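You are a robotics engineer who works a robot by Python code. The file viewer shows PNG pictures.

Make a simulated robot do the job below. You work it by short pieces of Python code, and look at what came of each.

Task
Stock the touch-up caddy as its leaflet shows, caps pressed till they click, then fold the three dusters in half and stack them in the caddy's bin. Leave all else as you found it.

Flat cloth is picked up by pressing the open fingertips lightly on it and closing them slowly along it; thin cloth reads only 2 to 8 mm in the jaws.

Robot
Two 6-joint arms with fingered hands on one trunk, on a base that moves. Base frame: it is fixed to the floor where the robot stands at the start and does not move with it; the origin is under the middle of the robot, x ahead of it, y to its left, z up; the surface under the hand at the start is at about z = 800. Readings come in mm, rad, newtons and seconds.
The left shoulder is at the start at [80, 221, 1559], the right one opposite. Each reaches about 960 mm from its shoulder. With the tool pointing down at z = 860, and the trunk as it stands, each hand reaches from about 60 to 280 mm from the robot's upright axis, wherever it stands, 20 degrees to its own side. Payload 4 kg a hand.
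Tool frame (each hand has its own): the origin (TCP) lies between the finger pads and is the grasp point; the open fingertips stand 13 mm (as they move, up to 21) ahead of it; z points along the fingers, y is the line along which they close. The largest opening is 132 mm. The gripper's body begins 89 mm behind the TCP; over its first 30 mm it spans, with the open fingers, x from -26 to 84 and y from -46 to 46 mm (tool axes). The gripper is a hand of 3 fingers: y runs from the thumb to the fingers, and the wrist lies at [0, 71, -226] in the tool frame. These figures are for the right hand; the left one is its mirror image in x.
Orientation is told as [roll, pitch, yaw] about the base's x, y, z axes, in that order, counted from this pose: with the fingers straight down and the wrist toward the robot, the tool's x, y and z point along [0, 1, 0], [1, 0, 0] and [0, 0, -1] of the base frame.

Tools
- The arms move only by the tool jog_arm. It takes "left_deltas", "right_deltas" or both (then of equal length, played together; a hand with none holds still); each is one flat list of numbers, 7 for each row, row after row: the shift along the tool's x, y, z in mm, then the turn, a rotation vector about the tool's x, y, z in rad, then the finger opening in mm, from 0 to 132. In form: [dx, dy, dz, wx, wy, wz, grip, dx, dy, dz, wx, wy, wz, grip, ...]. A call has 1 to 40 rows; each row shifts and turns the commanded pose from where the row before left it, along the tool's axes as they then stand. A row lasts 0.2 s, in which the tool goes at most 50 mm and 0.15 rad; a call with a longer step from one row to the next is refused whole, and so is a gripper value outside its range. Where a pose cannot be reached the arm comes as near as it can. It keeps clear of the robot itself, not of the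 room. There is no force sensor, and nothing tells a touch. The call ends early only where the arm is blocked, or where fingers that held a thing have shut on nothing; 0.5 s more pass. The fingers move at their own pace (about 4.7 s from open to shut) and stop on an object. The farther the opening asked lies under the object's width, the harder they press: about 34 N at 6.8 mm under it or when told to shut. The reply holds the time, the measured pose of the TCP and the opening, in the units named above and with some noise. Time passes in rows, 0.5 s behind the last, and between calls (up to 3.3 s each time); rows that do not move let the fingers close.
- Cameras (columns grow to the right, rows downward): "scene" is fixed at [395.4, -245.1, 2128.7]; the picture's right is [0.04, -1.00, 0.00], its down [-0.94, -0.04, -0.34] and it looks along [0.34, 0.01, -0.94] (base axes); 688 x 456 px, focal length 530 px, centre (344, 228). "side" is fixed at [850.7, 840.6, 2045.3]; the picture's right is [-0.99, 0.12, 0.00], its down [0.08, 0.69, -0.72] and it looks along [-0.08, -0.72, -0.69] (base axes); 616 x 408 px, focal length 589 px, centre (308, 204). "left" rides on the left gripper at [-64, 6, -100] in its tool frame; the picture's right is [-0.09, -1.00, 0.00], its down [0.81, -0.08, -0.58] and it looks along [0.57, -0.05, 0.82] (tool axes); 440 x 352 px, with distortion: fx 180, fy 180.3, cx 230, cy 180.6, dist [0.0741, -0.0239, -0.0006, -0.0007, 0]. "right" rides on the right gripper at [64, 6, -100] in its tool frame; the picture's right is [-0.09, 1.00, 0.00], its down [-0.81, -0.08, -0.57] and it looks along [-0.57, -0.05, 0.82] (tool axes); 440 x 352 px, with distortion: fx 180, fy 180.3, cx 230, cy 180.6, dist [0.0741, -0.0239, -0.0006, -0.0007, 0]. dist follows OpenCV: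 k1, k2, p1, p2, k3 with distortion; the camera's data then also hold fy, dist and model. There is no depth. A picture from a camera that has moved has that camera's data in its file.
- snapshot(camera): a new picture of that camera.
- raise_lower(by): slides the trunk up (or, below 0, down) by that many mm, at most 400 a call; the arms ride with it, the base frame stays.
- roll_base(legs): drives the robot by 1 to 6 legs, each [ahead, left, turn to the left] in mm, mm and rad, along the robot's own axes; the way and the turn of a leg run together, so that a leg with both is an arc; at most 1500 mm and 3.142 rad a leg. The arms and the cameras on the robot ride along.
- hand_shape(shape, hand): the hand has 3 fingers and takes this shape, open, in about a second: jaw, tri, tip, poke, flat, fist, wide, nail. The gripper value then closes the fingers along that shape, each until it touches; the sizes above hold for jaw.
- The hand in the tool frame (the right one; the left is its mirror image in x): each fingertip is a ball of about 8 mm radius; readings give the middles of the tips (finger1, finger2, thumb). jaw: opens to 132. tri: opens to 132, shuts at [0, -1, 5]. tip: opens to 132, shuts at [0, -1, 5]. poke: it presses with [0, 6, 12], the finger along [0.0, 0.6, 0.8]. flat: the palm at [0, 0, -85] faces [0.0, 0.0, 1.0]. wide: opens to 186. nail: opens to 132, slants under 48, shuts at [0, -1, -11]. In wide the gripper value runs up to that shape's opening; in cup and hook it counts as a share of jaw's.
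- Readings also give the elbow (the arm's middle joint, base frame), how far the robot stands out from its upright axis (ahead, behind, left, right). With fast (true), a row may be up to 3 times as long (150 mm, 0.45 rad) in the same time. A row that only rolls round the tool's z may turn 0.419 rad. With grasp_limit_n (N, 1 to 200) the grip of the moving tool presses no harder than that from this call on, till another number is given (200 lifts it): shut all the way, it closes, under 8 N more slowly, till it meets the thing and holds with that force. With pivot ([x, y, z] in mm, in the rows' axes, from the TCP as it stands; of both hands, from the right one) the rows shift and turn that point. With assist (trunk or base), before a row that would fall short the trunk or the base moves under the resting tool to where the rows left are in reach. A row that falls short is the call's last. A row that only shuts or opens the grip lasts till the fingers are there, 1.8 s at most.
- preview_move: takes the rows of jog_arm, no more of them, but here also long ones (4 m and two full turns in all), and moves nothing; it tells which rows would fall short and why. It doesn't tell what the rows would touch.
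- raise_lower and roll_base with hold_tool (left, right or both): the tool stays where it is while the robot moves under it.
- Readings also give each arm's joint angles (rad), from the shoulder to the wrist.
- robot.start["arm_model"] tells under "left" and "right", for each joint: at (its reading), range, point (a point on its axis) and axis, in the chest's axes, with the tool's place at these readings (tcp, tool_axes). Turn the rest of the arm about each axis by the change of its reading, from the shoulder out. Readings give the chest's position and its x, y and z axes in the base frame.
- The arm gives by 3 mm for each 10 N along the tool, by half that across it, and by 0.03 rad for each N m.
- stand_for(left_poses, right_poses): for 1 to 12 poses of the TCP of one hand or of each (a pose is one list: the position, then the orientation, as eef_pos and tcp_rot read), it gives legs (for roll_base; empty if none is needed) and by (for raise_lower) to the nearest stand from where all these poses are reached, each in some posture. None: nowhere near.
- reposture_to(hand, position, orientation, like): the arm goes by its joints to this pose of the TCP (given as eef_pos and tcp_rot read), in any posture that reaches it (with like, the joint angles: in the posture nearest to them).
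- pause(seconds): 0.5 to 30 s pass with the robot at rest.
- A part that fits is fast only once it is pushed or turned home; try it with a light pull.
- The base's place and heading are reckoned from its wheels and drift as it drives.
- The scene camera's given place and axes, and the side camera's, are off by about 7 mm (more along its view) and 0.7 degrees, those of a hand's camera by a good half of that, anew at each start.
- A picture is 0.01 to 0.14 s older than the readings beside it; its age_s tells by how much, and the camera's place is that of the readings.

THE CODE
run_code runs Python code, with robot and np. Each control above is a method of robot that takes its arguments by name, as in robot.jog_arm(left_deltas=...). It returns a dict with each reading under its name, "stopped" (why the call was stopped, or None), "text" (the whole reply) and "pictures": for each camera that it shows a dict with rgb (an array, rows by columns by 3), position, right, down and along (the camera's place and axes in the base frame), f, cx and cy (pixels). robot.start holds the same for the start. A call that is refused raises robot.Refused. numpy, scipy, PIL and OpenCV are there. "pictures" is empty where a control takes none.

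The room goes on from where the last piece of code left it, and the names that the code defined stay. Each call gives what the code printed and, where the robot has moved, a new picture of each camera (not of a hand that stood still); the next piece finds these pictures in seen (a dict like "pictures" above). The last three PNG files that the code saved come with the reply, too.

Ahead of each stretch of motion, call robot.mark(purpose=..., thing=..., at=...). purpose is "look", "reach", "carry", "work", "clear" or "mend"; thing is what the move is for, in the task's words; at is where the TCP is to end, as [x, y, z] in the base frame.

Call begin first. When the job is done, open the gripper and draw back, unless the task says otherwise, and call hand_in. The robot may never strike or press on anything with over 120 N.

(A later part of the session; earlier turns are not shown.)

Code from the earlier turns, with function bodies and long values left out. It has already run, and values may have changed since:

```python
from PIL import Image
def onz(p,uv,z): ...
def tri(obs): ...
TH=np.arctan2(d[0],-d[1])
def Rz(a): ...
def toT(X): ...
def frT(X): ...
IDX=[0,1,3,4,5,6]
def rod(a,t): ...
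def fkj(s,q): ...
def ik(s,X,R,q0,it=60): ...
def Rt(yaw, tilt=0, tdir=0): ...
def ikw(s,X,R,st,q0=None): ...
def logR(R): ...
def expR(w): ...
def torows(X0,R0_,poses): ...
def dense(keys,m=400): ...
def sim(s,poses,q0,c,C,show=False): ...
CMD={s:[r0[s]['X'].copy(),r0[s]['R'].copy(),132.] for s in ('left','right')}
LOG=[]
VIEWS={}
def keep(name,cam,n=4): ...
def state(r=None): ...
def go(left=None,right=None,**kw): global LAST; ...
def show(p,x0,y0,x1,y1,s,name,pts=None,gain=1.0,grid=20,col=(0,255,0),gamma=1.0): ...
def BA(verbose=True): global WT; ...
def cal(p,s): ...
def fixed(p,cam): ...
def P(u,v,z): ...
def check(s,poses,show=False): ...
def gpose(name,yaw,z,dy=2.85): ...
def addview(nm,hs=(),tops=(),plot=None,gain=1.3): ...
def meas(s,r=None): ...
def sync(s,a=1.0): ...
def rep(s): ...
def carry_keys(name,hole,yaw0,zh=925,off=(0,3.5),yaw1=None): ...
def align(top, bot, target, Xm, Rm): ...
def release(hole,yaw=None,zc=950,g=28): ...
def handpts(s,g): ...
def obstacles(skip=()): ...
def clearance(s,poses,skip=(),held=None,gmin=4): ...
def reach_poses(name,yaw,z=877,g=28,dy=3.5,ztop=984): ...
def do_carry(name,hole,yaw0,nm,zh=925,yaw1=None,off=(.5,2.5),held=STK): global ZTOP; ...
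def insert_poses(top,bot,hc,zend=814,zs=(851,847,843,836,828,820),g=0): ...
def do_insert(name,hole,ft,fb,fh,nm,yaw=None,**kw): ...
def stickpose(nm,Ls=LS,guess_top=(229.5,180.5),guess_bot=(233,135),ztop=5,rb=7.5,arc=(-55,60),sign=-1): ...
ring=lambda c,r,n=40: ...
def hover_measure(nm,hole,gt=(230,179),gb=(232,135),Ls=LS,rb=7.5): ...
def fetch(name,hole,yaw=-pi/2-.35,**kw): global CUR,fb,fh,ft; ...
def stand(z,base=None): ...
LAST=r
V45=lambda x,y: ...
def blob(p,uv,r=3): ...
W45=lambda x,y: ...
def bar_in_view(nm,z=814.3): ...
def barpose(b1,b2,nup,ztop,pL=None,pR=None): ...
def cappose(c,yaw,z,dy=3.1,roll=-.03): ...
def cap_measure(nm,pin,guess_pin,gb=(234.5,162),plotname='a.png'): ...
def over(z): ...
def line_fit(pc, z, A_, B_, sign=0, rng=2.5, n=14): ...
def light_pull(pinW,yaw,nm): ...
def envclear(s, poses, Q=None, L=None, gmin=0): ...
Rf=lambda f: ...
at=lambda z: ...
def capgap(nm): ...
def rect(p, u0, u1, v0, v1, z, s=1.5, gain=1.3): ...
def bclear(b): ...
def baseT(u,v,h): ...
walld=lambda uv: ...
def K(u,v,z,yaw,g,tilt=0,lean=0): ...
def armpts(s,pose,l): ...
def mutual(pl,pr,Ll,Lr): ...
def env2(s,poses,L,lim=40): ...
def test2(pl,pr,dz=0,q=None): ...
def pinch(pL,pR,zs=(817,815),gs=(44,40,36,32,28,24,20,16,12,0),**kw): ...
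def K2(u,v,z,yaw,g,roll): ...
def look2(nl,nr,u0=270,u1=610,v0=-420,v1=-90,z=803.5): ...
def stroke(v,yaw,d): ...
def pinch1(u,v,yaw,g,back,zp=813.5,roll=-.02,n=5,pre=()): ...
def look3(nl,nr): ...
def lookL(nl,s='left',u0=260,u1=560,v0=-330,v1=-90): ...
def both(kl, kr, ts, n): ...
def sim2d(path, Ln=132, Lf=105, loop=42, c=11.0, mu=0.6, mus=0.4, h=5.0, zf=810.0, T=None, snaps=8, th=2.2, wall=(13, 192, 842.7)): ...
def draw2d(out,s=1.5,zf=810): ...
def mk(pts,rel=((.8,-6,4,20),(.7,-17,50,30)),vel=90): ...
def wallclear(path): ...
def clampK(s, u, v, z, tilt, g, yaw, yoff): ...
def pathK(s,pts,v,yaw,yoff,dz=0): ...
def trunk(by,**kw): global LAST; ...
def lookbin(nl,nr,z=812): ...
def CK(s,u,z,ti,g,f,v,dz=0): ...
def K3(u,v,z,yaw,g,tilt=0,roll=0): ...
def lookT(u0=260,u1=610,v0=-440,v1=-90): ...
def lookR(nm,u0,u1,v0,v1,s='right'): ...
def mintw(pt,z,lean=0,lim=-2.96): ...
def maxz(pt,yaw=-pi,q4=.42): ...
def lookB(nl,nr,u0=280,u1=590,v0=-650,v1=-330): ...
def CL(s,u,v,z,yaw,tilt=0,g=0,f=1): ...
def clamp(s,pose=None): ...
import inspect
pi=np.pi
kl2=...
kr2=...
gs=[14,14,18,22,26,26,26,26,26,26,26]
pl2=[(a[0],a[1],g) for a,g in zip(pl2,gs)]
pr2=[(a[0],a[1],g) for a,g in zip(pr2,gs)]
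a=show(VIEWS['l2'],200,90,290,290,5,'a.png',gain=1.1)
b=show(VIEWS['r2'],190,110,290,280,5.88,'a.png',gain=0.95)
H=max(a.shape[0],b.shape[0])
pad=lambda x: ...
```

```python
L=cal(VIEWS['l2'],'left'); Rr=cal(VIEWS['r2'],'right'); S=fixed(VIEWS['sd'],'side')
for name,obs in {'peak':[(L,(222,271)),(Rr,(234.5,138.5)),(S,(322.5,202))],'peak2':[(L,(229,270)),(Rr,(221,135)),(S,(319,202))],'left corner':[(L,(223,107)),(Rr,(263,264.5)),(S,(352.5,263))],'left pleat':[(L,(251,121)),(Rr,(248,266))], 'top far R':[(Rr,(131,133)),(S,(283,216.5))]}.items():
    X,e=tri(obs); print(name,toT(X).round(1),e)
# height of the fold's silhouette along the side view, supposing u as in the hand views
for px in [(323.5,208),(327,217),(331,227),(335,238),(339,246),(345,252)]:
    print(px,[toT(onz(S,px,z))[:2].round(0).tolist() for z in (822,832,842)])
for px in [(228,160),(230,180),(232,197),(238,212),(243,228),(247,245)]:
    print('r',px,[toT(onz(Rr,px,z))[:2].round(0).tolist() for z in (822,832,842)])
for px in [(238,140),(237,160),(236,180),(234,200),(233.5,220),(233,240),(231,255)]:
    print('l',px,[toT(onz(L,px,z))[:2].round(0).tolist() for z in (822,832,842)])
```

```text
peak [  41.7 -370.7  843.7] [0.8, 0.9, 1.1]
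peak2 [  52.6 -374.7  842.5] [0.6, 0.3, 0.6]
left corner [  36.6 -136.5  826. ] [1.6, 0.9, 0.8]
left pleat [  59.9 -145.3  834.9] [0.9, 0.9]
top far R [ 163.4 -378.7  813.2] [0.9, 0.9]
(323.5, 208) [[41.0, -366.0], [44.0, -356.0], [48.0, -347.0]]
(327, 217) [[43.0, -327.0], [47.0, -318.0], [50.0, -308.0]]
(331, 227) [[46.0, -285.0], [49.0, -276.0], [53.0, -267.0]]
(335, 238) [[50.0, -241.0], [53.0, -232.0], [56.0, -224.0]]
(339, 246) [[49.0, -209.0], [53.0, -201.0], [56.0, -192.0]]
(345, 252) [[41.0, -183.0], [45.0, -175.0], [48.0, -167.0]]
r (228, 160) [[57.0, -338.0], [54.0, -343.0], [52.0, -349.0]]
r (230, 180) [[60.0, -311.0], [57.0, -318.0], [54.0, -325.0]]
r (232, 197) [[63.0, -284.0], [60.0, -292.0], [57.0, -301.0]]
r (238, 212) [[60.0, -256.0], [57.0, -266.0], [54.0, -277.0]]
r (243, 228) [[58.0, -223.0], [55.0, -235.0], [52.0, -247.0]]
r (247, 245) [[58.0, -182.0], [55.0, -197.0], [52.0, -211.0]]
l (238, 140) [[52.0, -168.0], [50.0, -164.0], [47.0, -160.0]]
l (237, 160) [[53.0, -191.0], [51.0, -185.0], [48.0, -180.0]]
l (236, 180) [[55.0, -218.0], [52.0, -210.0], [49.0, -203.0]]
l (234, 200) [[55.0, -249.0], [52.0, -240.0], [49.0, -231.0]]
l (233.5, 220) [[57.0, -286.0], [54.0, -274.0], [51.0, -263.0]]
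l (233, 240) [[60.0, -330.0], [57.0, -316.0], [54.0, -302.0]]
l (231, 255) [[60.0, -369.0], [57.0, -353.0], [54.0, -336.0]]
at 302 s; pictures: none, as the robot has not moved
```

```python
for l in LOG[-45:]:
    s_=state(l); 
    def d(s):
        R=s_[s]['R']; z=Rz(TH).T@R[:,2]; return toT(s_[s]['X']).round(1).tolist(),'tilt',round(float(np.arctan2(z[0],-z[2])),2),'w',s_[s]['w']
    if min(s_['left']['X'][2],s_['right']['X'][2])<845 and toT(s_['left']['X'])[0]<190 and toT(s_['right']['X'])[1]>-415: print(l['time'],d('left'),d('right'))
for tl in (0.1,0,-0.1):
  for ue in (56,52):
    kl=[tuple(CMD['left']),K3(58,-172,880,-pi-.02,8,tl+.05),K3(ue+10,-178,856,-pi,3,tl),K3(ue+2,-178,829,-pi,3,tl)]
    kr=[tuple(CMD['right']),K3(58,-361,882,pi-.08,8,tl+.05),K3(ue+10,-356,858,pi-.05,3,tl),K3(ue,-356,829,pi-.05,3,tl)]
    pl,pr=both(kl,kr,[0,.3,.55,1],9); print('---',tl,ue); test2(pl,pr)
```

```text
232.9 ([78.5, -163.7, 837.5], 'tilt', 0.2, 'w', np.float64(6.8)) ([48.1, -357.0, 832.2], 'tilt', 0.2, 'w', np.float64(8.6))
240.6 ([45.1, -163.1, 887.6], 'tilt', 0.2, 'w', np.float64(29.1)) ([116.6, -355.4, 829.1], 'tilt', 0.2, 'w', np.float64(3.8))
253.7 ([46.1, -163.0, 887.6], 'tilt', 0.2, 'w', np.float64(29.1)) ([426.3, -153.4, 813.3], 'tilt', -0.0, 'w', np.float64(121.7))
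255.4 ([46.4, -163.3, 887.6], 'tilt', 0.2, 'w', np.float64(29.1)) ([430.0, -263.2, 832.0], 'tilt', -0.0, 'w', np.float64(49.4))
263.1 ([46.3, -163.1, 887.6], 'tilt', 0.2, 'w', np.float64(29.1)) ([436.0, -384.9, 821.6], 'tilt', 0.0, 'w', np.float64(2.9))
--- 0.1 56
left n 9 err 0.0 maxdq 0.05 qmin [-1.03 -0.45  1.8  -0.78 -1.16 -2.03] qmax [-0.92 -0.34  2.03 -0.69 -1.05 -1.95] elbow zmin 1123 wrist umax -27
 env {'front': (4, 8, 'hand')}
right n 9 err 0.0 maxdq 0.06 qmin [-0.49 -0.68  1.93 -0.59 -0.82 -2.43] qmax [-0.42 -0.56  2.16 -0.48 -0.71 -2.29] elbow zmin 1151 wrist umax -27
 env {'front': (2, 8, 'hand'), 'sideR': (39, 8, 'hand')}
mutual [80. 75. 69. 62. 58. 58. 58. 58. 59.]
--- 0.1 52
left n 9 err 0.1 maxdq 0.05 qmin [-1.03 -0.45  1.8  -0.78 -1.16 -2.03] qmax [-0.93 -0.34  2.03 -0.7  -1.06 -1.94] elbow zmin 1123 wrist umax -31
 env {'front': (1, 8, 'hand')}
right n 9 err 0.0 maxdq 0.06 qmin [-0.49 -0.68  1.94 -0.59 -0.82 -2.42] qmax [-0.43 -0.57  2.16 -0.49 -0.71 -2.29] elbow zmin 1153 wrist umax -31
 env {'front': (0, 8, 'hand'), 'sideR': (39, 8, 'hand')}
mutual [80. 75. 69. 62. 58. 58. 58. 58. 59.]
--- 0 56
left n 9 err 0.0 maxdq 0.07 qmin [-1.01 -0.44  1.8  -0.75 -1.17 -2.16] qmax [-0.85 -0.3   2.04 -0.56 -1.08 -2.  ] elbow zmin 1120 wrist umax -5
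 env {'front': (8, 8, 'hand')}
right n 9 err 0.1 maxdq 0.10 qmin [-0.47 -0.67  1.94 -0.55 -0.89 -2.58] qmax [-0.37 -0.51  2.16 -0.35 -0.81 -2.33] elbow zmin 1144 wrist umax -5
 env {'front': (6, 8, 'hand'), 'sideR': (39, 8, 'hand')}
mutual [80. 75. 69. 62. 58. 58. 58. 58. 59.]
--- 0 52
left n 9 err 0.0 maxdq 0.07 qmin [-1.01 -0.44  1.8  -0.75 -1.16 -2.15] qmax [-0.87 -0.31  2.04 -0.57 -1.08 -2.  ] elbow zmin 1121 wrist umax -9
 env {'front': (5, 8, 'hand')}
right n 9 err 0.1 maxdq 0.10 qmin [-0.47 -0.67  1.94 -0.55 -0.89 -2.56] qmax [-0.38 -0.52  2.16 -0.36 -0.81 -2.33] elbow zmin 1145 wrist umax -9
 env {'front': (3, 8, 'hand'), 'sideR': (39, 8, 'hand')}
mutual [80. 75. 69. 62. 58. 58. 57. 58. 59.]
--- -0.1 56
left n 9 err 0.0 maxdq 0.12 qmin [-0.99 -0.44  1.79 -0.72 -1.2  -2.27] qmax [-0.79 -0.27  2.04 -0.45 -1.12 -2.03] elbow zmin 1117 wrist umax 18
 env {'front': (12, 8, 'hand')}
right n 9 err 0.1 maxdq 0.13 qmin [-0.46 -0.66  1.92 -0.52 -1.   -2.68] qmax [-0.33 -0.46  2.17 -0.26 -0.85 -2.37] elbow zmin 1136 wrist umax 18
 env {'front': (9, 8, 'hand'), 'sideR': (39, 8, 'hand')}
mutual [80. 75. 70. 62. 58. 58. 58. 58. 59.]
--- -0.1 52
left n 9 err 0.0 maxdq 0.12 qmin [-0.99 -0.43  1.79 -0.72 -1.2  -2.26] qmax [-0.8  -0.27  2.04 -0.45 -1.12 -2.03] elbow zmin 1118 wrist umax 14
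 env {'front': (8, 8, 'hand')}
right n 9 err 0.1 maxdq 0.14 qmin [-0.46 -0.66  1.93 -0.52 -1.   -2.67] qmax [-0.34 -0.47  2.17 -0.26 -0.85 -2.37] elbow zmin 1138 wrist umax 14
 env {'front': (6, 8, 'hand'), 'sideR': (39, 8, 'hand')}
mutual [80. 75. 70. 62. 58. 58. 57. 58. 59.]
at 302 s; pictures: none, as the robot has not moved
```

```python
tl=-.07; ue=56
kl=[tuple(CMD['left']),K3(58,-172,882,-pi-.02,6,tl+.12),K3(ue+12,-178,857,-pi,3,tl+.02),K3(ue+2,-178,829.5,-pi,3,tl)]
kr=[tuple(CMD['right']),K3(58,-361,884,pi-.08,6,tl+.12),K3(ue+12,-356,860,pi-.05,3,tl+.02),K3(ue,-356,829.5,pi-.05,3,tl)]
pl,pr=both(kl,kr,[0,.3,.55,1],10); 
pl=[(a[0],a[1],3.) for a in pl]; pr=[(a[0],a[1],3.) for a in pr]
pl+= [pl[-1]]; pr+=[pr[-1]]
q=test2(pl,pr)
robot.mark(purpose='work',thing='blue duster (pat the fold flat)',at=[float(x) for x in pl[-1][0]])
r=go(pl,pr)
lookbin('l3','r3',822)
```

```text
left n 11 err 0.1 maxdq 0.07 qmin [-1.02 -0.44  1.79 -0.76 -1.17 -2.22] qmax [-0.82 -0.28  2.04 -0.5  -1.11 -2.  ] elbow zmin 1118 wrist umax 10
 env {'front': (11, 9, 'hand')}
right n 11 err 0.0 maxdq 0.09 qmin [-0.48 -0.67  1.93 -0.56 -0.94 -2.63] qmax [-0.35 -0.48  2.17 -0.3  -0.83 -2.32] elbow zmin 1139 wrist umax 9
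 env {'front': (9, 9, 'hand'), 'sideR': (39, 9, 'hand')}
mutual [81. 76. 71. 65. 59. 58. 57. 57. 58. 59. 59.]
left at [  58.5 -178.3  830.4] err [ 0.5 -0.3  0.9] rot [ 0.003 -0.    -0.002] w 3.6 tips [[-12.3, 8.6, 5.2], [12.0, 8.7, 5.4], [-0.1, -9.6, 3.8]] t 304.5 chest z 1489.2
right at [  57.6 -355.8  831.7] err [1.6 0.2 2.2] rot [ 0.003 -0.007 -0.005] w 3.0 tips [[11.5, 9.1, 4.2], [-11.8, 9.7, 5.5], [0.5, -9.6, 4.7]] t 304.5 chest z 1489.2
at 305 s; pictures: scene, right, left, side, a.png, b.png
```

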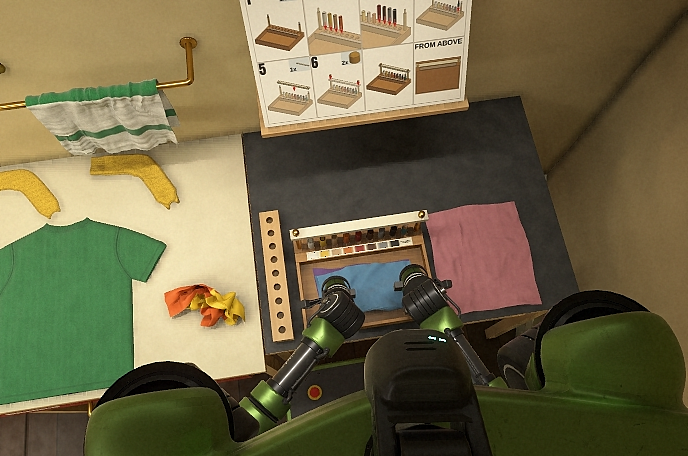

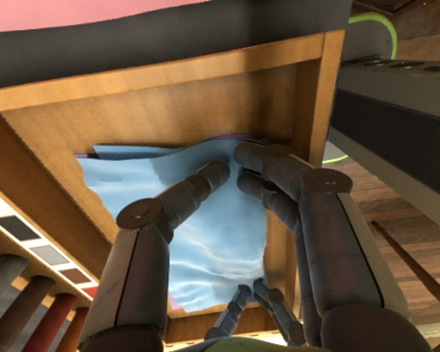

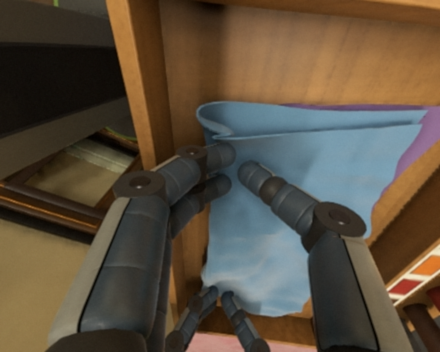

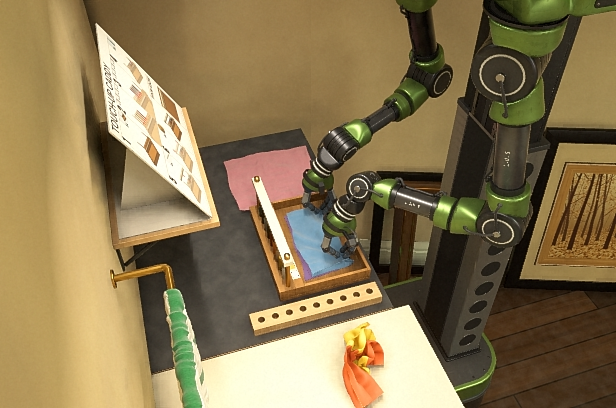

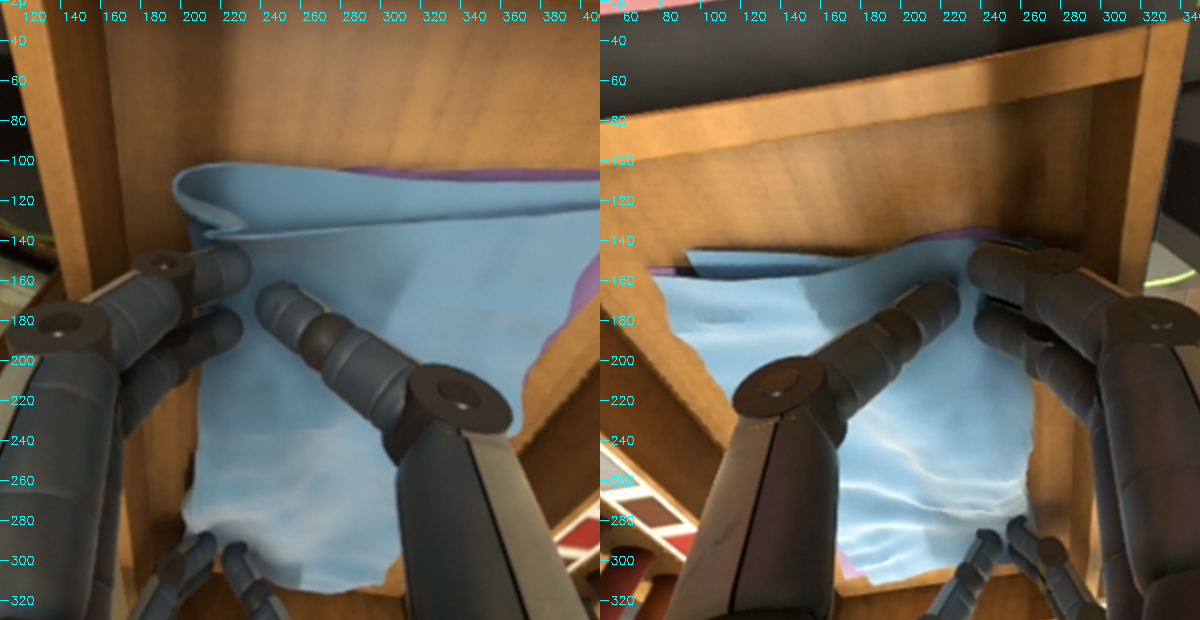

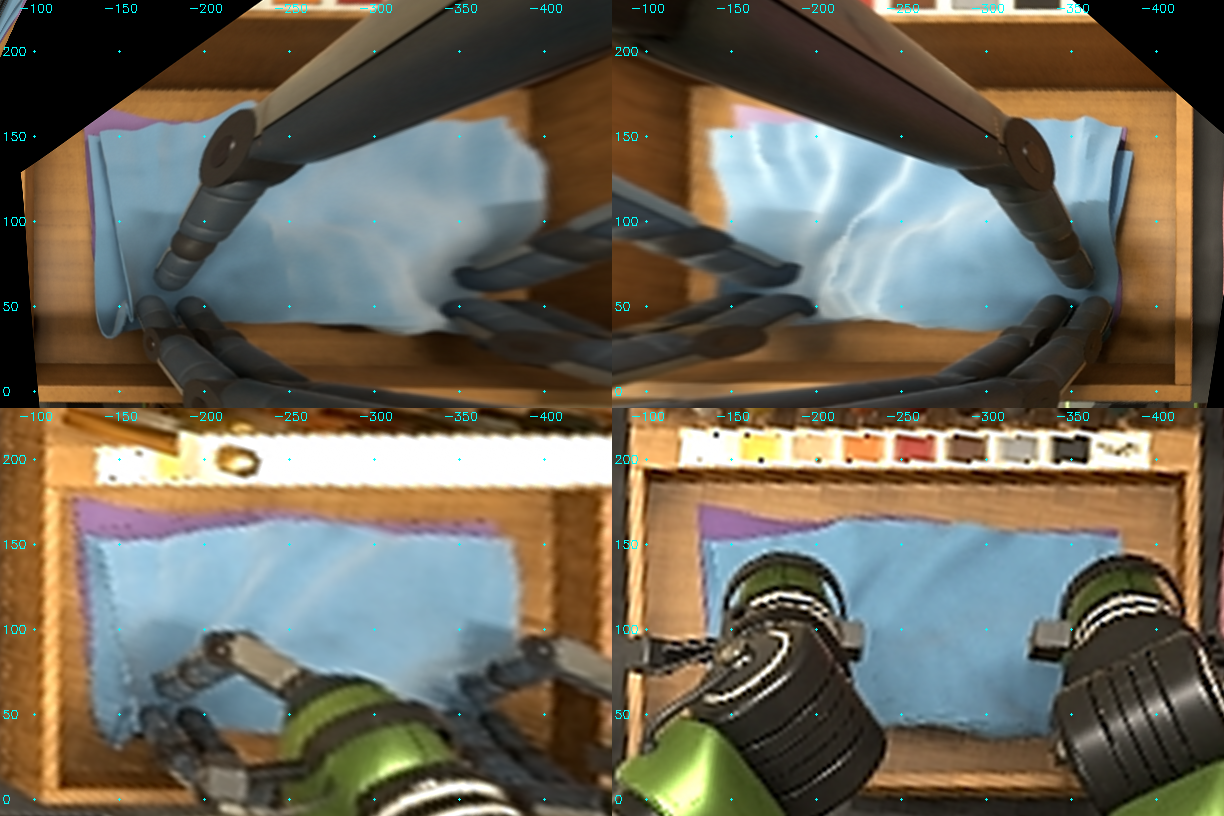

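```python
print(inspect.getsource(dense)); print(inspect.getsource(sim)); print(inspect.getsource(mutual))
kl=[tuple(CMD['left']),K3(59,-179,848,-pi,3,-.05),K3(68,-192,890,-pi,20,0)]
kr=[tuple(CMD['right']),K3(57,-357,848,pi-.06,3,-.05),K3(66,-378,892,pi-.25,20,0.02)]
pl,pr=both(kl,kr,[0,.42,1],5)
q=test2(pl,pr)
st_=state()
print(st_['chest'],toT(st_['chest']))
for nm,s,k in (('L','left',K3(137,-470,812,-pi,46)),('R','right',K3(143,-674,812,0,46))):
    print(nm,ikw(s,k[0],k[1],stand(1489)))
```

```text
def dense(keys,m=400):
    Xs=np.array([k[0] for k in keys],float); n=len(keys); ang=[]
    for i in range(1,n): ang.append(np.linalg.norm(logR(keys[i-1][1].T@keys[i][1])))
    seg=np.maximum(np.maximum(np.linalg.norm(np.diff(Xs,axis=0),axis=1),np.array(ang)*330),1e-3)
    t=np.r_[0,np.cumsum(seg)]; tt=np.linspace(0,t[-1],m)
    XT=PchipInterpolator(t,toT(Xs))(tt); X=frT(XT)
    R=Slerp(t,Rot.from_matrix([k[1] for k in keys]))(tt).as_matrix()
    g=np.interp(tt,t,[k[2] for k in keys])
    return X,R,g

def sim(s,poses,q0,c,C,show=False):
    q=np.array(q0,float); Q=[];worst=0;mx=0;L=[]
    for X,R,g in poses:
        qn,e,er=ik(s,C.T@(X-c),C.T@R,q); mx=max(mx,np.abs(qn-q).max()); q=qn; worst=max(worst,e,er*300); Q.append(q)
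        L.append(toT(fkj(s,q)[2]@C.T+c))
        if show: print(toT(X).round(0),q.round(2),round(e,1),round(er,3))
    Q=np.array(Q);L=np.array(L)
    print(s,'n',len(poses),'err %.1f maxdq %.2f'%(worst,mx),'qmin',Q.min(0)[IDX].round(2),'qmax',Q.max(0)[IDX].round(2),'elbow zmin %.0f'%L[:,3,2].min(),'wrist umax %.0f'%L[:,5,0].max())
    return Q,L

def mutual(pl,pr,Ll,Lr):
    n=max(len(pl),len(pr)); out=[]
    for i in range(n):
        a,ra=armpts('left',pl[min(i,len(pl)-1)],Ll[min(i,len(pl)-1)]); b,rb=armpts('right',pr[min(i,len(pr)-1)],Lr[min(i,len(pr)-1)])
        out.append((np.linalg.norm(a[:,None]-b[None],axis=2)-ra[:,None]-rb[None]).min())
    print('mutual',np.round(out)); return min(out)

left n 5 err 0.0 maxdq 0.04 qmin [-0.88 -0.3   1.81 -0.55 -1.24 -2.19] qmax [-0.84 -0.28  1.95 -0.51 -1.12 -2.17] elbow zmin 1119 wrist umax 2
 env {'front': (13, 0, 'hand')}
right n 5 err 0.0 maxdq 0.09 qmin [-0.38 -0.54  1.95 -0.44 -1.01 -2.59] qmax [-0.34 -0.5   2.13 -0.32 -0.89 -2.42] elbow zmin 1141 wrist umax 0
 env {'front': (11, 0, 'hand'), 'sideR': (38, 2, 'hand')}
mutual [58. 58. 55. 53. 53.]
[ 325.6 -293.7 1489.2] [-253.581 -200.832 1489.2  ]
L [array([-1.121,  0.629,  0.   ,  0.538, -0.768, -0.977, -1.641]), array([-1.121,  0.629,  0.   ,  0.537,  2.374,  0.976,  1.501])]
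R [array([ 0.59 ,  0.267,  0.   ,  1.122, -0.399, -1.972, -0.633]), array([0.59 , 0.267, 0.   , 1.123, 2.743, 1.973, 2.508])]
at 305 s; pictures: none, as the robot has not moved
```

```python
robot.mark(purpose='clear',thing='blue duster',at=[float(x) for x in pl[-1][0]])
r=go(pl,pr)
lookbin('l4','r4',822)
```

```text
left at [  67.5 -191.6  889.6] err [-0.5  0.4 -0.4] rot [ 0.004 -0.    -0.002] w 20.9 tips [[-11.2, 17.8, 4.6], [12.0, 18.6, 5.4], [0.3, -19.7, 3.8]] t 306.3 chest z 1489.1
right at [  65.8 -378.1  892.1] err [-0.2 -0.1  0.1] rot [-0.    -0.002 -0.   ] w 20.0 tips [[11.5, 17.5, 5.2], [-12.2, 17.9, 5.2], [0.4, -19.5, 3.6]] t 306.3 chest z 1489.1
at 306 s; pictures: scene, right, left, side, a.png, b.png
```

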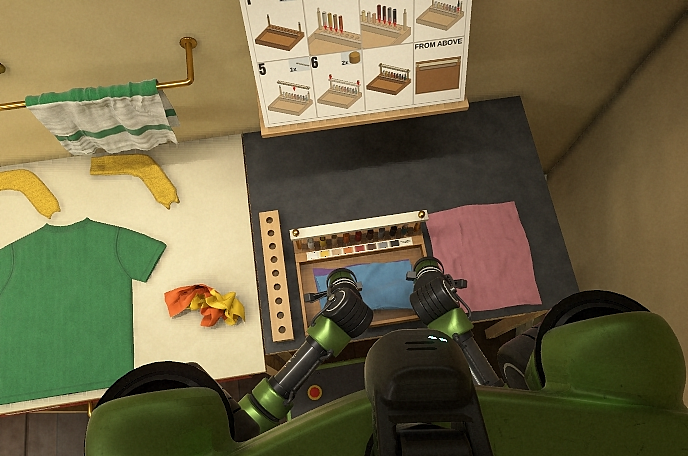

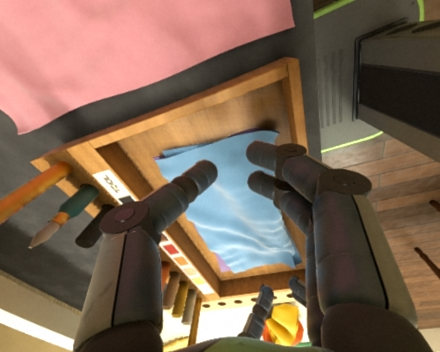

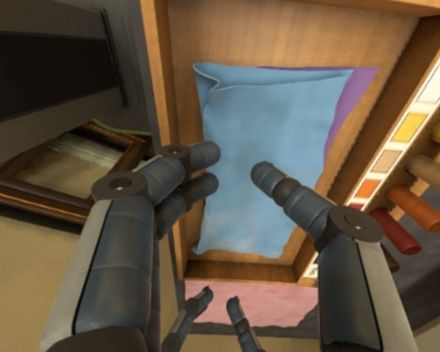

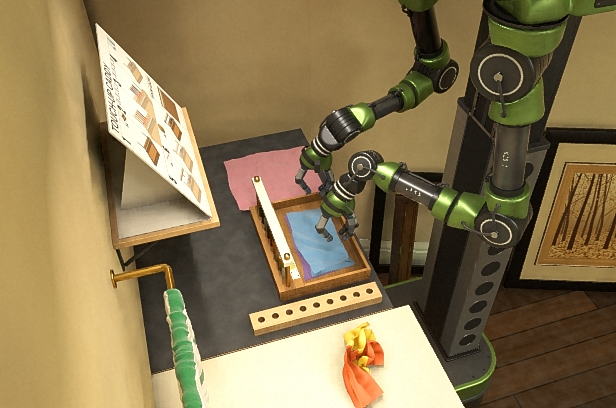

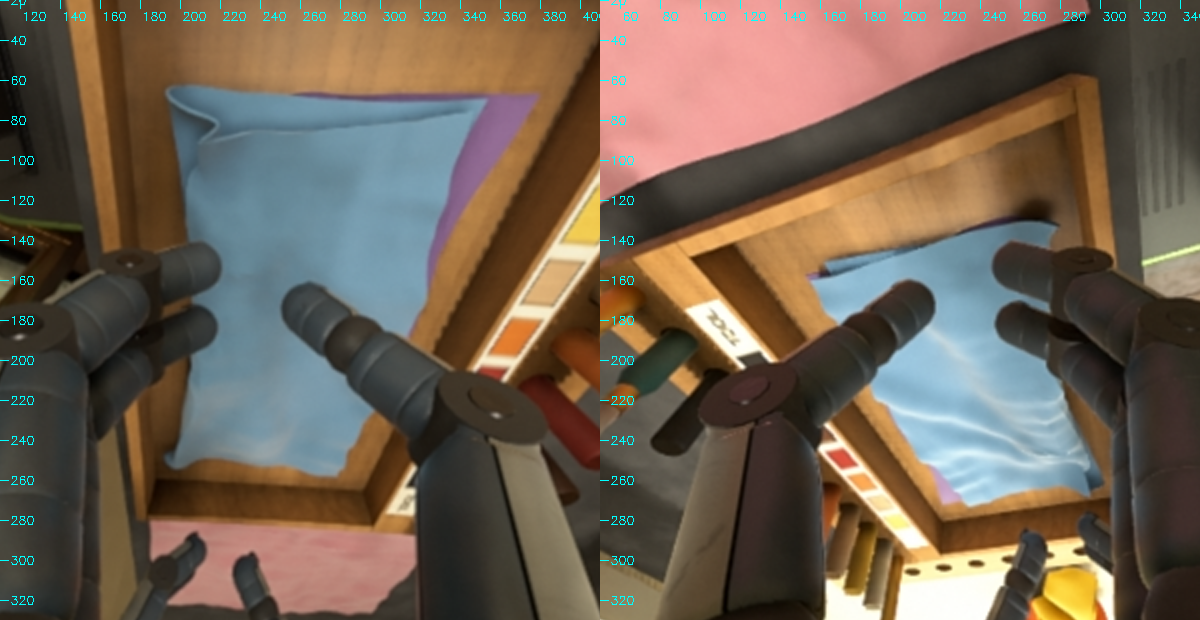

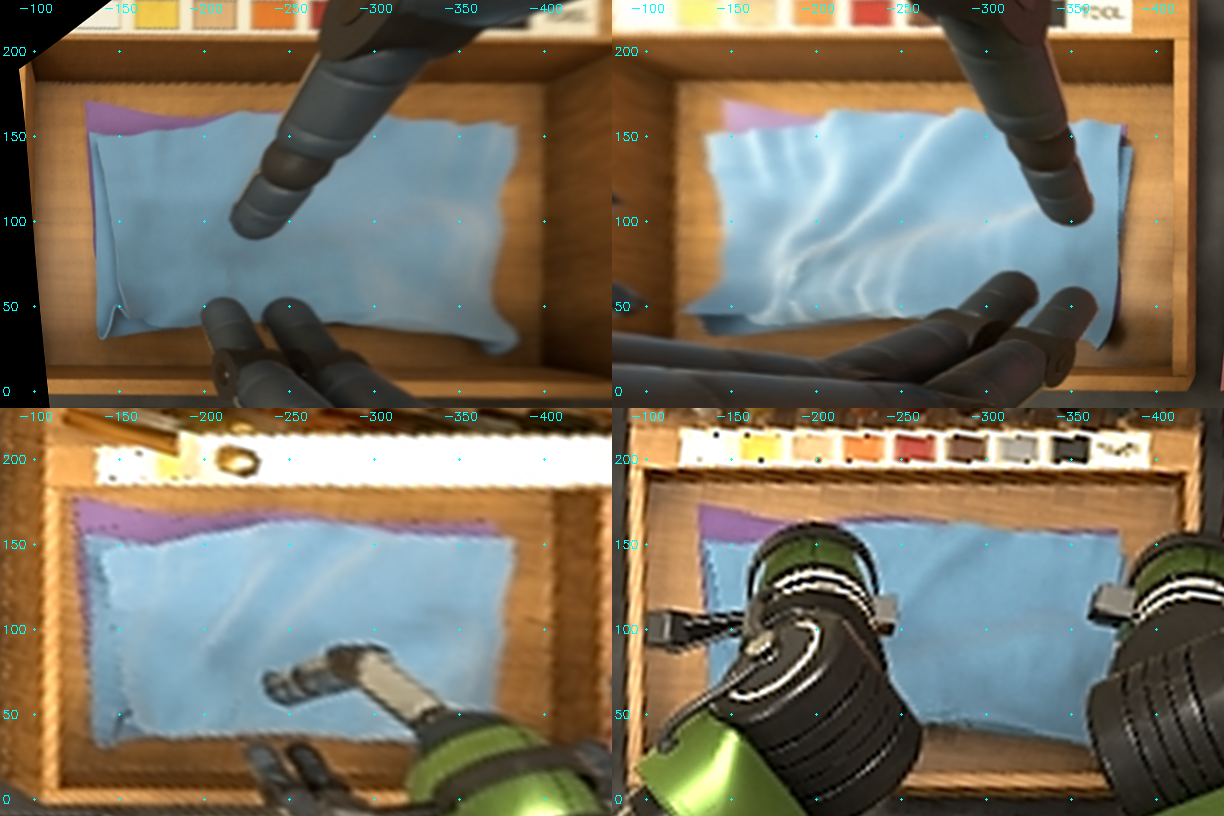

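```python
kl=[tuple(CMD['left']),K3(84,-255,900,-pi,32,0.02),K3(110,-360,900,-pi,46,0.02),K3(132,-450,884,-pi,46,0),K3(137,-470,856,-pi,46,0)]
kr=[tuple(CMD['right']),K3(85,-475,903,2.2,32,0.05),K3(112,-590,900,1.25,46,0.1),K3(138,-662,882,.35,46,0.06),K3(143,-674,856,0,46,0)]
pl,pr=both(kl,kr,[0,.24,.53,.82,1],30)
print(test2(pl,pr))
def steps(p,s):
    P=[tuple(CMD[s])]+list(p); return np.round([np.linalg.norm(b[0]-a[0]) for a,b in zip(P,P[1:])]),np.round([np.linalg.norm(logR(a[1].T@b[1])) for a,b in zip(P,P[1:])],3)
print(steps(pr,'right')); print(steps(pl,'left'))
st_=state(); Q,L=sim('right',pr,st_['right']['q'],st_['chest'],st_['C'],show=True)
print(robot.start['arm_model']['right'])
```

```text
left n 30 err 0.1 maxdq 0.07 qmin [-1.11 -0.28  0.86 -0.69 -1.34 -2.19] qmax [-0.89  0.52  1.95 -0.55 -1.13 -1.81] elbow zmin 1113 wrist umax 66
 env {'bar': (26, 20, 'hand'), 'capR': (31, 19, 'hand'), 'sticks': (33, 19, 'hand'), 'sideR': (28, 29, 'hand')}
right n 30 err 29.1 maxdq 0.09 qmin [-0.32 -0.54  1.29 -0.67 -2.01 -2.4 ] qmax [ 0.58  0.24  2.14 -0.42 -1.02 -0.68] elbow zmin 1113 wrist umax 214
 env {}
mutual [53. 52. 52. 52. 51. 50. 50. 49. 49. 49. 50. 52. 49. 42. 37. 28. 21. 15. 10.  3. -1. -3. -3. -4. -4. -5. -5. -4. -3. -3.]
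{'left': array([-1.111,  0.521,  0.   ,  0.858, -0.686, -1.13 , -1.81 ]), 'right': array([ 0.577,  0.239,  0.   ,  1.289, -0.419, -2.007, -0.681])}
(array([ 6.,  7.,  9., 10., 12., 13., 14., 15., 16., 17., 18., 18., 18., 18., 16., 15., 14., 14., 13., 12., 10.,  8.,  6.,  5.,  5.,  5.,  4.,  4.,  3.,  2.]), array([0.04 , 0.051, 0.062, 0.072, 0.081, 0.09 , 0.097, 0.104, 0.112, 0.13 , 0.135, 0.139, 0.142, 0.144, 0.145, 0.142, 0.136, 0.134, 0.132, 0.128, 0.124, 0.118, 0.102, 0.067, 0.061, 0.056, 0.049,
       0.043, 0.035, 0.027]))
(array([ 3.,  4.,  5.,  6.,  8.,  9., 10., 11., 12., 13., 15., 16., 17., 17., 17., 16., 16., 16., 16., 14., 12., 10.,  7.,  6.,  6.,  6.,  5.,  4.,  4.,  3.]), array([0.001, 0.001, 0.002, 0.002, 0.002, 0.003, 0.003, 0.003, 0.003, 0.   , 0.   , 0.   , 0.   , 0.   , 0.   , 0.001, 0.003, 0.003, 0.003, 0.003, 0.003, 0.003, 0.002, 0.   , 0.   , 0.   , 0.   ,
       0.   , 0.   , 0.   ]))
[  67. -384.  893.] [-0.32 -0.54  0.    2.13 -0.46 -1.02 -2.4 ] 0.0 0.0
[  68. -391.  894.] [-0.3  -0.54  0.    2.13 -0.47 -1.03 -2.37] 0.0 0.0
[  70. -400.  896.] [-0.27 -0.54  0.    2.14 -0.49 -1.05 -2.34] 0.0 0.0
[  72. -410.  897.] [-0.23 -0.53  0.    2.14 -0.5  -1.07 -2.3 ] 0.0 0.0
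[  74. -421.  899.] [-0.19 -0.53  0.    2.14 -0.52 -1.09 -2.26] 0.0 0.0
[  77. -434.  900.] [-0.15 -0.52  0.    2.14 -0.54 -1.12 -2.22] 0.0 0.0
[  79. -447.  902.] [-0.1  -0.5   0.    2.13 -0.56 -1.15 -2.17] 0.0 0.0
[  82. -462.  903.] [-0.06 -0.48  0.    2.12 -0.58 -1.18 -2.13] 0.0 0.0
[  85. -477.  903.] [-0.   -0.46  0.    2.11 -0.6  -1.22 -2.08] 0.0 0.0
[  89. -494.  903.] [ 0.05 -0.43  0.    2.09 -0.61 -1.27 -2.01] 0.0 0.0
[  93. -511.  903.] [ 0.11 -0.4   0.    2.07 -0.63 -1.32 -1.95] 0.0 0.0
[  97. -529.  902.] [ 0.17 -0.36  0.    2.05 -0.64 -1.37 -1.89] 0.0 0.0
[ 101. -547.  902.] [ 0.22 -0.32  0.    2.02 -0.65 -1.43 -1.82] 0.0 0.0
[ 105. -564.  901.] [ 0.27 -0.28  0.    1.98 -0.66 -1.49 -1.75] 0.0 0.0
[ 109. -580.  901.] [ 0.32 -0.23  0.    1.94 -0.66 -1.56 -1.67] 0.0 0.0
[ 113. -594.  900.] [ 0.35 -0.18  0.    1.9  -0.67 -1.62 -1.59] 0.0 0.0
[ 118. -608.  898.] [ 0.39 -0.13  0.    1.85 -0.67 -1.7  -1.52] 0.0 0.0
[ 122. -621.  896.] [ 0.42 -0.08  0.    1.79 -0.66 -1.76 -1.44] 0.0 0.0
[ 127. -633.  894.] [ 0.45 -0.03  0.    1.73 -0.65 -1.82 -1.36] 0.0 0.0
[ 131. -644.  891.] [ 0.48  0.02  0.    1.67 -0.63 -1.88 -1.27] 0.0 0.0
[ 134. -652.  888.] [ 0.5   0.06  0.    1.61 -0.61 -1.93 -1.18] 0.0 0.0
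[ 137. -659.  884.] [ 0.52  0.1   0.    1.56 -0.58 -1.98 -1.09] 0.0 0.0
[ 138. -663.  881.] [ 0.54  0.13  0.    1.52 -0.55 -2.01 -1.01] 3.2 0.015
[ 140. -666.  877.] [ 0.55  0.15  0.    1.47 -0.53 -2.01 -0.95] 8.3 0.037
[ 141. -669.  873.] [ 0.55  0.17  0.    1.43 -0.51 -2.01 -0.89] 12.3 0.055
[ 142. -671.  869.] [ 0.56  0.19  0.    1.39 -0.49 -2.01 -0.84] 15.5 0.068
[ 142. -673.  865.] [ 0.57  0.21  0.    1.36 -0.47 -2.01 -0.79] 17.9 0.079
[ 143. -673.  861.] [ 0.57  0.22  0.    1.33 -0.45 -2.01 -0.75] 19.8 0.087
[ 143. -674.  858.] [ 0.57  0.23  0.    1.31 -0.43 -2.01 -0.71] 21.2 0.093
[ 143. -674.  856.] [ 0.58  0.24  0.    1.29 -0.42 -2.01 -0.68] 22.2 0.097
right n 30 err 29.1 maxdq 0.09 qmin [-0.32 -0.54  1.29 -0.67 -2.01 -2.4 ] qmax [ 0.58  0.24  2.14 -0.42 -1.02 -0.68] elbow zmin 1113 wrist umax 214
{'at': [0.2522, 0.63809, 0.0, 0.71017, -0.17837, -2.02161, -0.27367], 'range': [[-1.8675, 1.8675], [-1.15192, 2.16421], [0.0, 0.0], [0.03491, 2.56563], [-2.86234, 2.86234], [-2.00713, 2.00713], [-3.00197, 3.00197]], 'point': [[74.2, -220.2, 104.1], [74.5, -220.2, 0.5], [139.7, -237.0, -89.6], [321.3, -283.7, -277.2], [416.8, -308.2, -338.1], [636.6, -364.8, -388.6], [591.9, -364.8, -442.5]], 'axis': [[0.0035, -0.0004, -1.0], [-0.2495, -0.9684, -0.0005], [0.0, 0.0, 0.0], [-0.2495, -0.9684, -0.0005], [0.9452, -0.2434, -0.2174], [-0.2082, -0.9627, 0.1727], [-0.638, -0.0001, -0.77]], 'slides': [False, False, False, False, False, False, False], 'tcp': [567.3, -364.9, -614.7], 'tool_axes': [[0.0002, 1.0, -0.0003], [1.0, -0.0002, 0.0062], [0.0062, -0.0003, -1.0]]}
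at 306 s; pictures: none, as the robot has not moved
```

```python
def pairinfo(kl_,kr_,dz=0,ql=None,qr=None):
    st_=state(); c=st_['chest']+[0,0,dz]; C=st_['C']; o={}
    for s,k,q0 in (('left',kl_,ql if ql is not None else np.array([-1.11,.5,0,.86,-.69,-1.13,-1.8])),('right',kr_,qr if qr is not None else np.array([.58,.24,0,1.29,-.42,-2,-.68]))):
        q,e,er=ik(s,C.T@(k[0]-c),C.T@k[1],q0); l=toT(fkj(s,q)[2]@C.T+c); o[s]=(q,e,er,l,armpts(s,k,l))
    a,ra=o['left'][4]; b,rb=o['right'][4]; D=np.linalg.norm(a[:,None]-b[None],axis=2)-ra[:,None]-rb[None]; i,j=np.unravel_index(D.argmin(),D.shape)
    print('gap %.0f'%D.min(),'L',a[i].round(0),ra[i],'R',b[j].round(0),rb[j],'| ql',o['left'][0][IDX].round(2),round(o['left'][1],1),'qr',o['right'][0][IDX].round(2),round(o['right'][1],1))
    return o
o=pairinfo(K3(137,-470,812,-pi,46),K3(143,-674,812,0,46))
print(o['left'][3].round(0)); print(o['right'][3].round(0))
o=pairinfo(K3(137,-470,856,-pi,46),K3(143,-674,856,0,46,.12))
o=pairinfo(K3(137,-470,900,-pi,46),K3(143,-674,900,0,46,.2),90)
o=pairinfo(K3(137,-470,1000,-pi,46),K3(143,-674,1000,0,46,.4),90)
```

```text
gap 15 L [  66. -470. 1038.] 58.0 R [  16. -546. 1110.] 43.6 | ql [-1.11  0.62  0.55 -0.77 -0.97 -1.65] 0.0 qr [ 0.58  0.27  1.11 -0.39 -1.97 -0.62] 0.0
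[[-180.   21. 1593.]
 [-180.   21. 1489.]
 [-150.  -38. 1398.]
 [ -68. -202. 1207.]
 [ -29. -279. 1129.]
 [  66. -470. 1038.]
 [ 111. -470.  984.]]
[[-179. -421. 1593.]
 [-178. -421. 1489.]
 [-153. -437. 1381.]
 [ -63. -495. 1139.]
 [  22. -550. 1081.]
 [ 214. -674. 1038.]
 [ 169. -674.  984.]]
gap 5 L [  66. -470. 1082.] 58.0 R [  26. -562. 1110.] 42.2 | ql [-1.11  0.52  0.86 -0.69 -1.13 -1.81] 0.0 qr [ 0.61  0.17  1.4  -0.36 -2.01 -0.69] 6.6
gap 18 L [  66. -470. 1126.] 58.0 R [  13. -561. 1180.] 42.2 | ql [-1.11  0.63  0.52 -0.77 -0.96 -1.64] 0.0 qr [ 0.64  0.15  1.3  -0.3  -1.85 -0.66] 0.1
gap 23 L [  66. -470. 1226.] 58.0 R [ -29. -547. 1218.] 42.2 | ql [-1.11  0.48  1.09 -0.64 -1.28 -1.93] 0.0 qr [ 0.71  0.03  1.74 -0.21 -1.99 -0.77] 0.0
at 306 s; pictures: none, as the robot has not moved
```

```python
st_=state(); C=st_['C']; print(st_['base'], {k:LAST[k] for k in LAST if 'stand' in k or 'out' in k or 'extent' in k})
print(LAST['text'])
def ikfree(s,k,q0,dv=0,dz=0,du=0):
    c=st_['chest']+Rz(TH)@np.array([du,dv,dz]); q,e,er=ik(s,C.T@(k[0]-c),C.T@k[1],np.array(q0,float)); return q[IDX].round(2),round(e,1),round(er,3)
for dv in (0,-100,-150,-200):
    for dz in (0,-60):
        for a in (0,.25,.5):
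            print(dv,dz,a,ikfree('right',K3(140,-674,812,pi-a,46),[.3,0,0,1.5,-.1,-1,-2.8],dv,dz))
for a in (0,.25):
    print('all',a,[q[IDX].round(2).tolist() for q in ikw('right',*K3(140,-674,812,pi-a,46)[:2],stand(1489))])
```

```text
[ 323.6   -290.5      0.196] {"left joints allow a turn about the tool's z of": [0.524, -1.222], "right joints allow a turn about the tool's z of": [1.396, -0.349], 'stands out': [380.0, 290.0, 350.0, 340.0]}
time: 306.3
left_eef_pos: [639.0, -223.1, 889.6]
left_tcp_rot: [-0.004, 0.0, -2.951]
left_gripper_width: 20.9
left_shape: jaw
left_fingertips: [[-11.2, 17.8, 4.6], [12.0, 18.6, 5.4], [0.3, -19.7, 3.8]]
left_joint angles: [-0.895, -0.291, 0.0, 1.962, -0.559, -1.239, -2.187]
left_elbow: [306.0, -16.0, 1119.0]
right_eef_pos: [673.0, -406.5, 892.1]
right_tcp_rot: [-0.005, 0.021, 3.084]
right_gripper_width: 20.0
right_shape: jaw
right_fingertips: [[11.5, 17.5, 5.2], [-12.2, 17.9, 5.2], [0.4, -19.5, 3.6]]
right_joint angles: [-0.353, -0.557, 0.0, 2.138, -0.457, -1.005, -2.402]
right_elbow: [305.0, -581.0, 1151.0]
left joints allow a turn about the tool's z of: [0.524, -1.222]
right joints allow a turn about the tool's z of: [1.396, -0.349]
trunk travel left (down, up): [-742.0, 98.0]
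robot x, y, heading: [323.6, -290.5, 0.196]
stands out: [380.0, 290.0, 350.0, 340.0]
chest position: [325.7, -293.9, 1489.1]
chest axes: [[0.9809, 0.1946, -0.0005], [-0.1946, 0.9809, 0.0003], [0.0006, -0.0002, 1.0]]
0 0 0 (array([ 0.81,  0.06,  1.46,  0.56, -1.07, -3.  ]), np.float64(100.6), np.float64(1.106))
0 0 0.25 (array([ 0.77, -0.03,  1.53,  0.41, -0.92, -3.  ]), np.float64(73.8), np.float64(0.811))
0 0 0.5 (array([ 0.72, -0.08,  1.56,  0.19, -0.8 , -3.  ]), np.float64(39.8), np.float64(0.437))
0 -60 0 (array([ 0.8 ,  0.03,  1.67,  0.51, -1.21, -3.  ]), np.float64(91.1), np.float64(1.002))
0 -60 0.25 (array([ 0.77, -0.05,  1.73,  0.37, -1.07, -3.  ]), np.float64(66.3), np.float64(0.729))
0 -60 0.5 (array([ 0.71, -0.11,  1.76,  0.16, -0.97, -3.  ]), np.float64(36.1), np.float64(0.397))
-100 0 0 (array([ 0.57, -0.16,  1.67,  0.44, -0.95, -3.  ]), np.float64(78.6), np.float64(0.864))
-100 0 0.25 (array([ 0.51, -0.22,  1.69,  0.22, -0.81, -3.  ]), np.float64(44.9), np.float64(0.494))
-100 0 0.5 (array([ 0.44, -0.24,  1.69, -0.06, -0.76, -3.  ]), np.float64(4.4), np.float64(0.048))
-100 -60 0 (array([ 0.56, -0.18,  1.86,  0.39, -1.09, -3.  ]), np.float64(70.8), np.float64(0.778))
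-100 -60 0.25 (array([ 0.51, -0.24,  1.88,  0.19, -0.97, -3.  ]), np.float64(40.6), np.float64(0.446))
-100 -60 0.5 (array([ 0.44, -0.27,  1.89, -0.05, -0.93, -3.  ]), np.float64(5.5), np.float64(0.061))
-150 0 0 (array([ 0.41, -0.24,  1.73,  0.34, -0.86, -3.  ]), np.float64(62.4), np.float64(0.686))
-150 0 0.25 (array([ 0.34, -0.29,  1.73,  0.08, -0.75, -3.  ]), np.float64(23.6), np.float64(0.259))
-150 0 0.5 (array([ 0.27, -0.29,  1.73, -0.22, -0.77, -2.8 ]), np.float64(0.0), np.float64(0.0))
-150 -60 0 (array([ 0.4 , -0.27,  1.92,  0.3 , -1.02, -3.  ]), np.float64(56.0), np.float64(0.616))
-150 -60 0.25 (array([ 0.34, -0.31,  1.93,  0.07, -0.92, -3.  ]), np.float64(22.1), np.float64(0.243))
-150 -60 0.5 (array([ 0.27, -0.31,  1.92, -0.19, -0.94, -2.85]), np.float64(0.0), np.float64(0.0))
-200 0 0 (array([ 0.22, -0.3 ,  1.76,  0.2 , -0.78, -3.  ]), np.float64(40.7), np.float64(0.448))
-200 0 0.25 (array([ 0.15, -0.32,  1.75, -0.1 , -0.74, -2.98]), np.float64(0.0), np.float64(0.0))
-200 0 0.5 (array([ 0.08, -0.31,  1.74, -0.37, -0.82, -2.55]), np.float64(0.0), np.float64(0.0))
-200 -60 0 (array([ 0.22, -0.33,  1.95,  0.17, -0.94, -3.  ]), np.float64(36.9), np.float64(0.406))
-200 -60 0.25 (array([ 0.14, -0.35,  1.95, -0.09, -0.91, -3.  ]), np.float64(0.3), np.float64(0.003))
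-200 -60 0.5 (array([ 0.08, -0.33,  1.94, -0.32, -0.98, -2.62]), np.float64(0.0), np.float64(0.0))
all 0 [[0.82, -0.05, 1.52, 0.58, -1.03, 2.13], [0.82, -0.05, 1.52, -2.57, 1.03, -1.01]]
all 0.25 [[0.78, -0.08, 1.55, 0.43, -0.89, 2.44], [0.78, -0.08, 1.55, -2.72, 0.89, -0.7]]
at 306 s; pictures: none, as the robot has not moved
```

```python
def Rl(yaw,tilt=0,lean=0): return rod(Rz(TH)@np.array([-1.,0,0]),lean)@Rt(yaw,tilt,0)
print((Rz(TH).T@Rl(-pi,0,.2))[:,2].round(2),'tool z: leaning left means fingers point to -v')
def K4(u,v,z,yaw,g,tilt=0,lean=0,roll=0): return (frT((u,v,z)),Rl(yaw,tilt,lean)@expR([roll,0,0]),g)
kl=[tuple(CMD['left']),K4(82,-245,899,-pi,32,0.02,.03),K4(106,-345,900,-pi-.05,46,0.04,.1),K4(130,-446,884,-pi-.1,46,0.03,.16),K4(137,-468,850,-pi-.1,46,0,.1)]
kr=[tuple(CMD['right']),K3(85,-475,900,2.2,32,0.07),K3(114,-592,892,1.25,46,0.15),K3(138,-664,870,.35,46,0.2),K3(143,-675,848,0,46,0.17)]
pl,pr=both(kl,kr,[0,.24,.53,.82,1],29)
q=test2(pl,pr)
print(steps(pr,'right')[1].max())
kl2=[pl[-1],K4(137,-468,830,-pi-.1,46,0,.04),K4(137,-468,811.5,-pi-.1,46,0,0)]
kr2=[pr[-1],K3(143,-675,829,0,46,.07),K3(143,-675,811.5,0,46,0)]
pl2,pr2=both(kl2,kr2,[0,.45,1],6)
q2=test2(pl2,pr2,q=q)
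pv=robot.preview_move(left_deltas=torows(CMD['left'][0],CMD['left'][1],pl+pl2),right_deltas=torows(CMD['right'][0],CMD['right'][1],pr+pr2))
print(pv['text'])
```

```text
[-0.   -0.2  -0.98] tool z: leaning left means fingers point to -v
left n 29 err 0.1 maxdq 0.06 qmin [-1.08 -0.28  1.   -0.63 -1.27 -2.19] qmax [-0.89  0.42  1.95 -0.55 -1.01 -1.89] elbow zmin 1113 wrist umax 67
 env {'bar': (28, 20, 'hand'), 'capR': (33, 19, 'hand'), 'sticks': (35, 19, 'hand'), 'sideR': (22, 26, 'hand')}
right n 29 err 0.0 maxdq 0.09 qmin [-0.32 -0.54  1.41 -0.65 -1.98 -2.4 ] qmax [ 0.63  0.15  2.14 -0.33 -1.01 -0.69] elbow zmin 1113 wrist umax 174
 env {}
mutual [54. 55. 57. 58. 60. 61. 62. 64. 67. 72. 78. 83. 80. 75. 69. 64. 59. 51. 46. 42. 41. 42. 38. 36. 34. 33. 33. 33. 34.]
0.15
left n 6 err 0.0 maxdq 0.08 qmin [-1.1   0.44  0.63 -0.74 -1.   -1.88] qmax [-1.09  0.57  0.96 -0.64 -0.93 -1.77] elbow zmin 1166 wrist umax 67
 env {'bar': (34, 0, 'hand'), 'block': (40, 5, 'hand'), 'sideR': (18, 5, 'hand')}
right n 6 err 0.1 maxdq 0.07 qmin [ 0.58  0.16  1.11 -0.39 -1.98 -0.68] qmax [ 0.62  0.27  1.37 -0.34 -1.97 -0.62] elbow zmin 1126 wrist umax 214
 env {}
mutual [31. 27. 23. 22. 22. 22.]
every row is in reach
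left fingertips at the last pose, as now bent (base frame): [[741.0, -471.0, 806.0], [743.0, -495.0, 806.0], [779.0, -479.0, 807.0]]
right fingertips at the last pose, as now bent (base frame): [[821.0, -668.0, 807.0], [825.0, -692.0, 807.0], [787.0, -687.0, 808.0]]
at 306 s; pictures: scene, side
```

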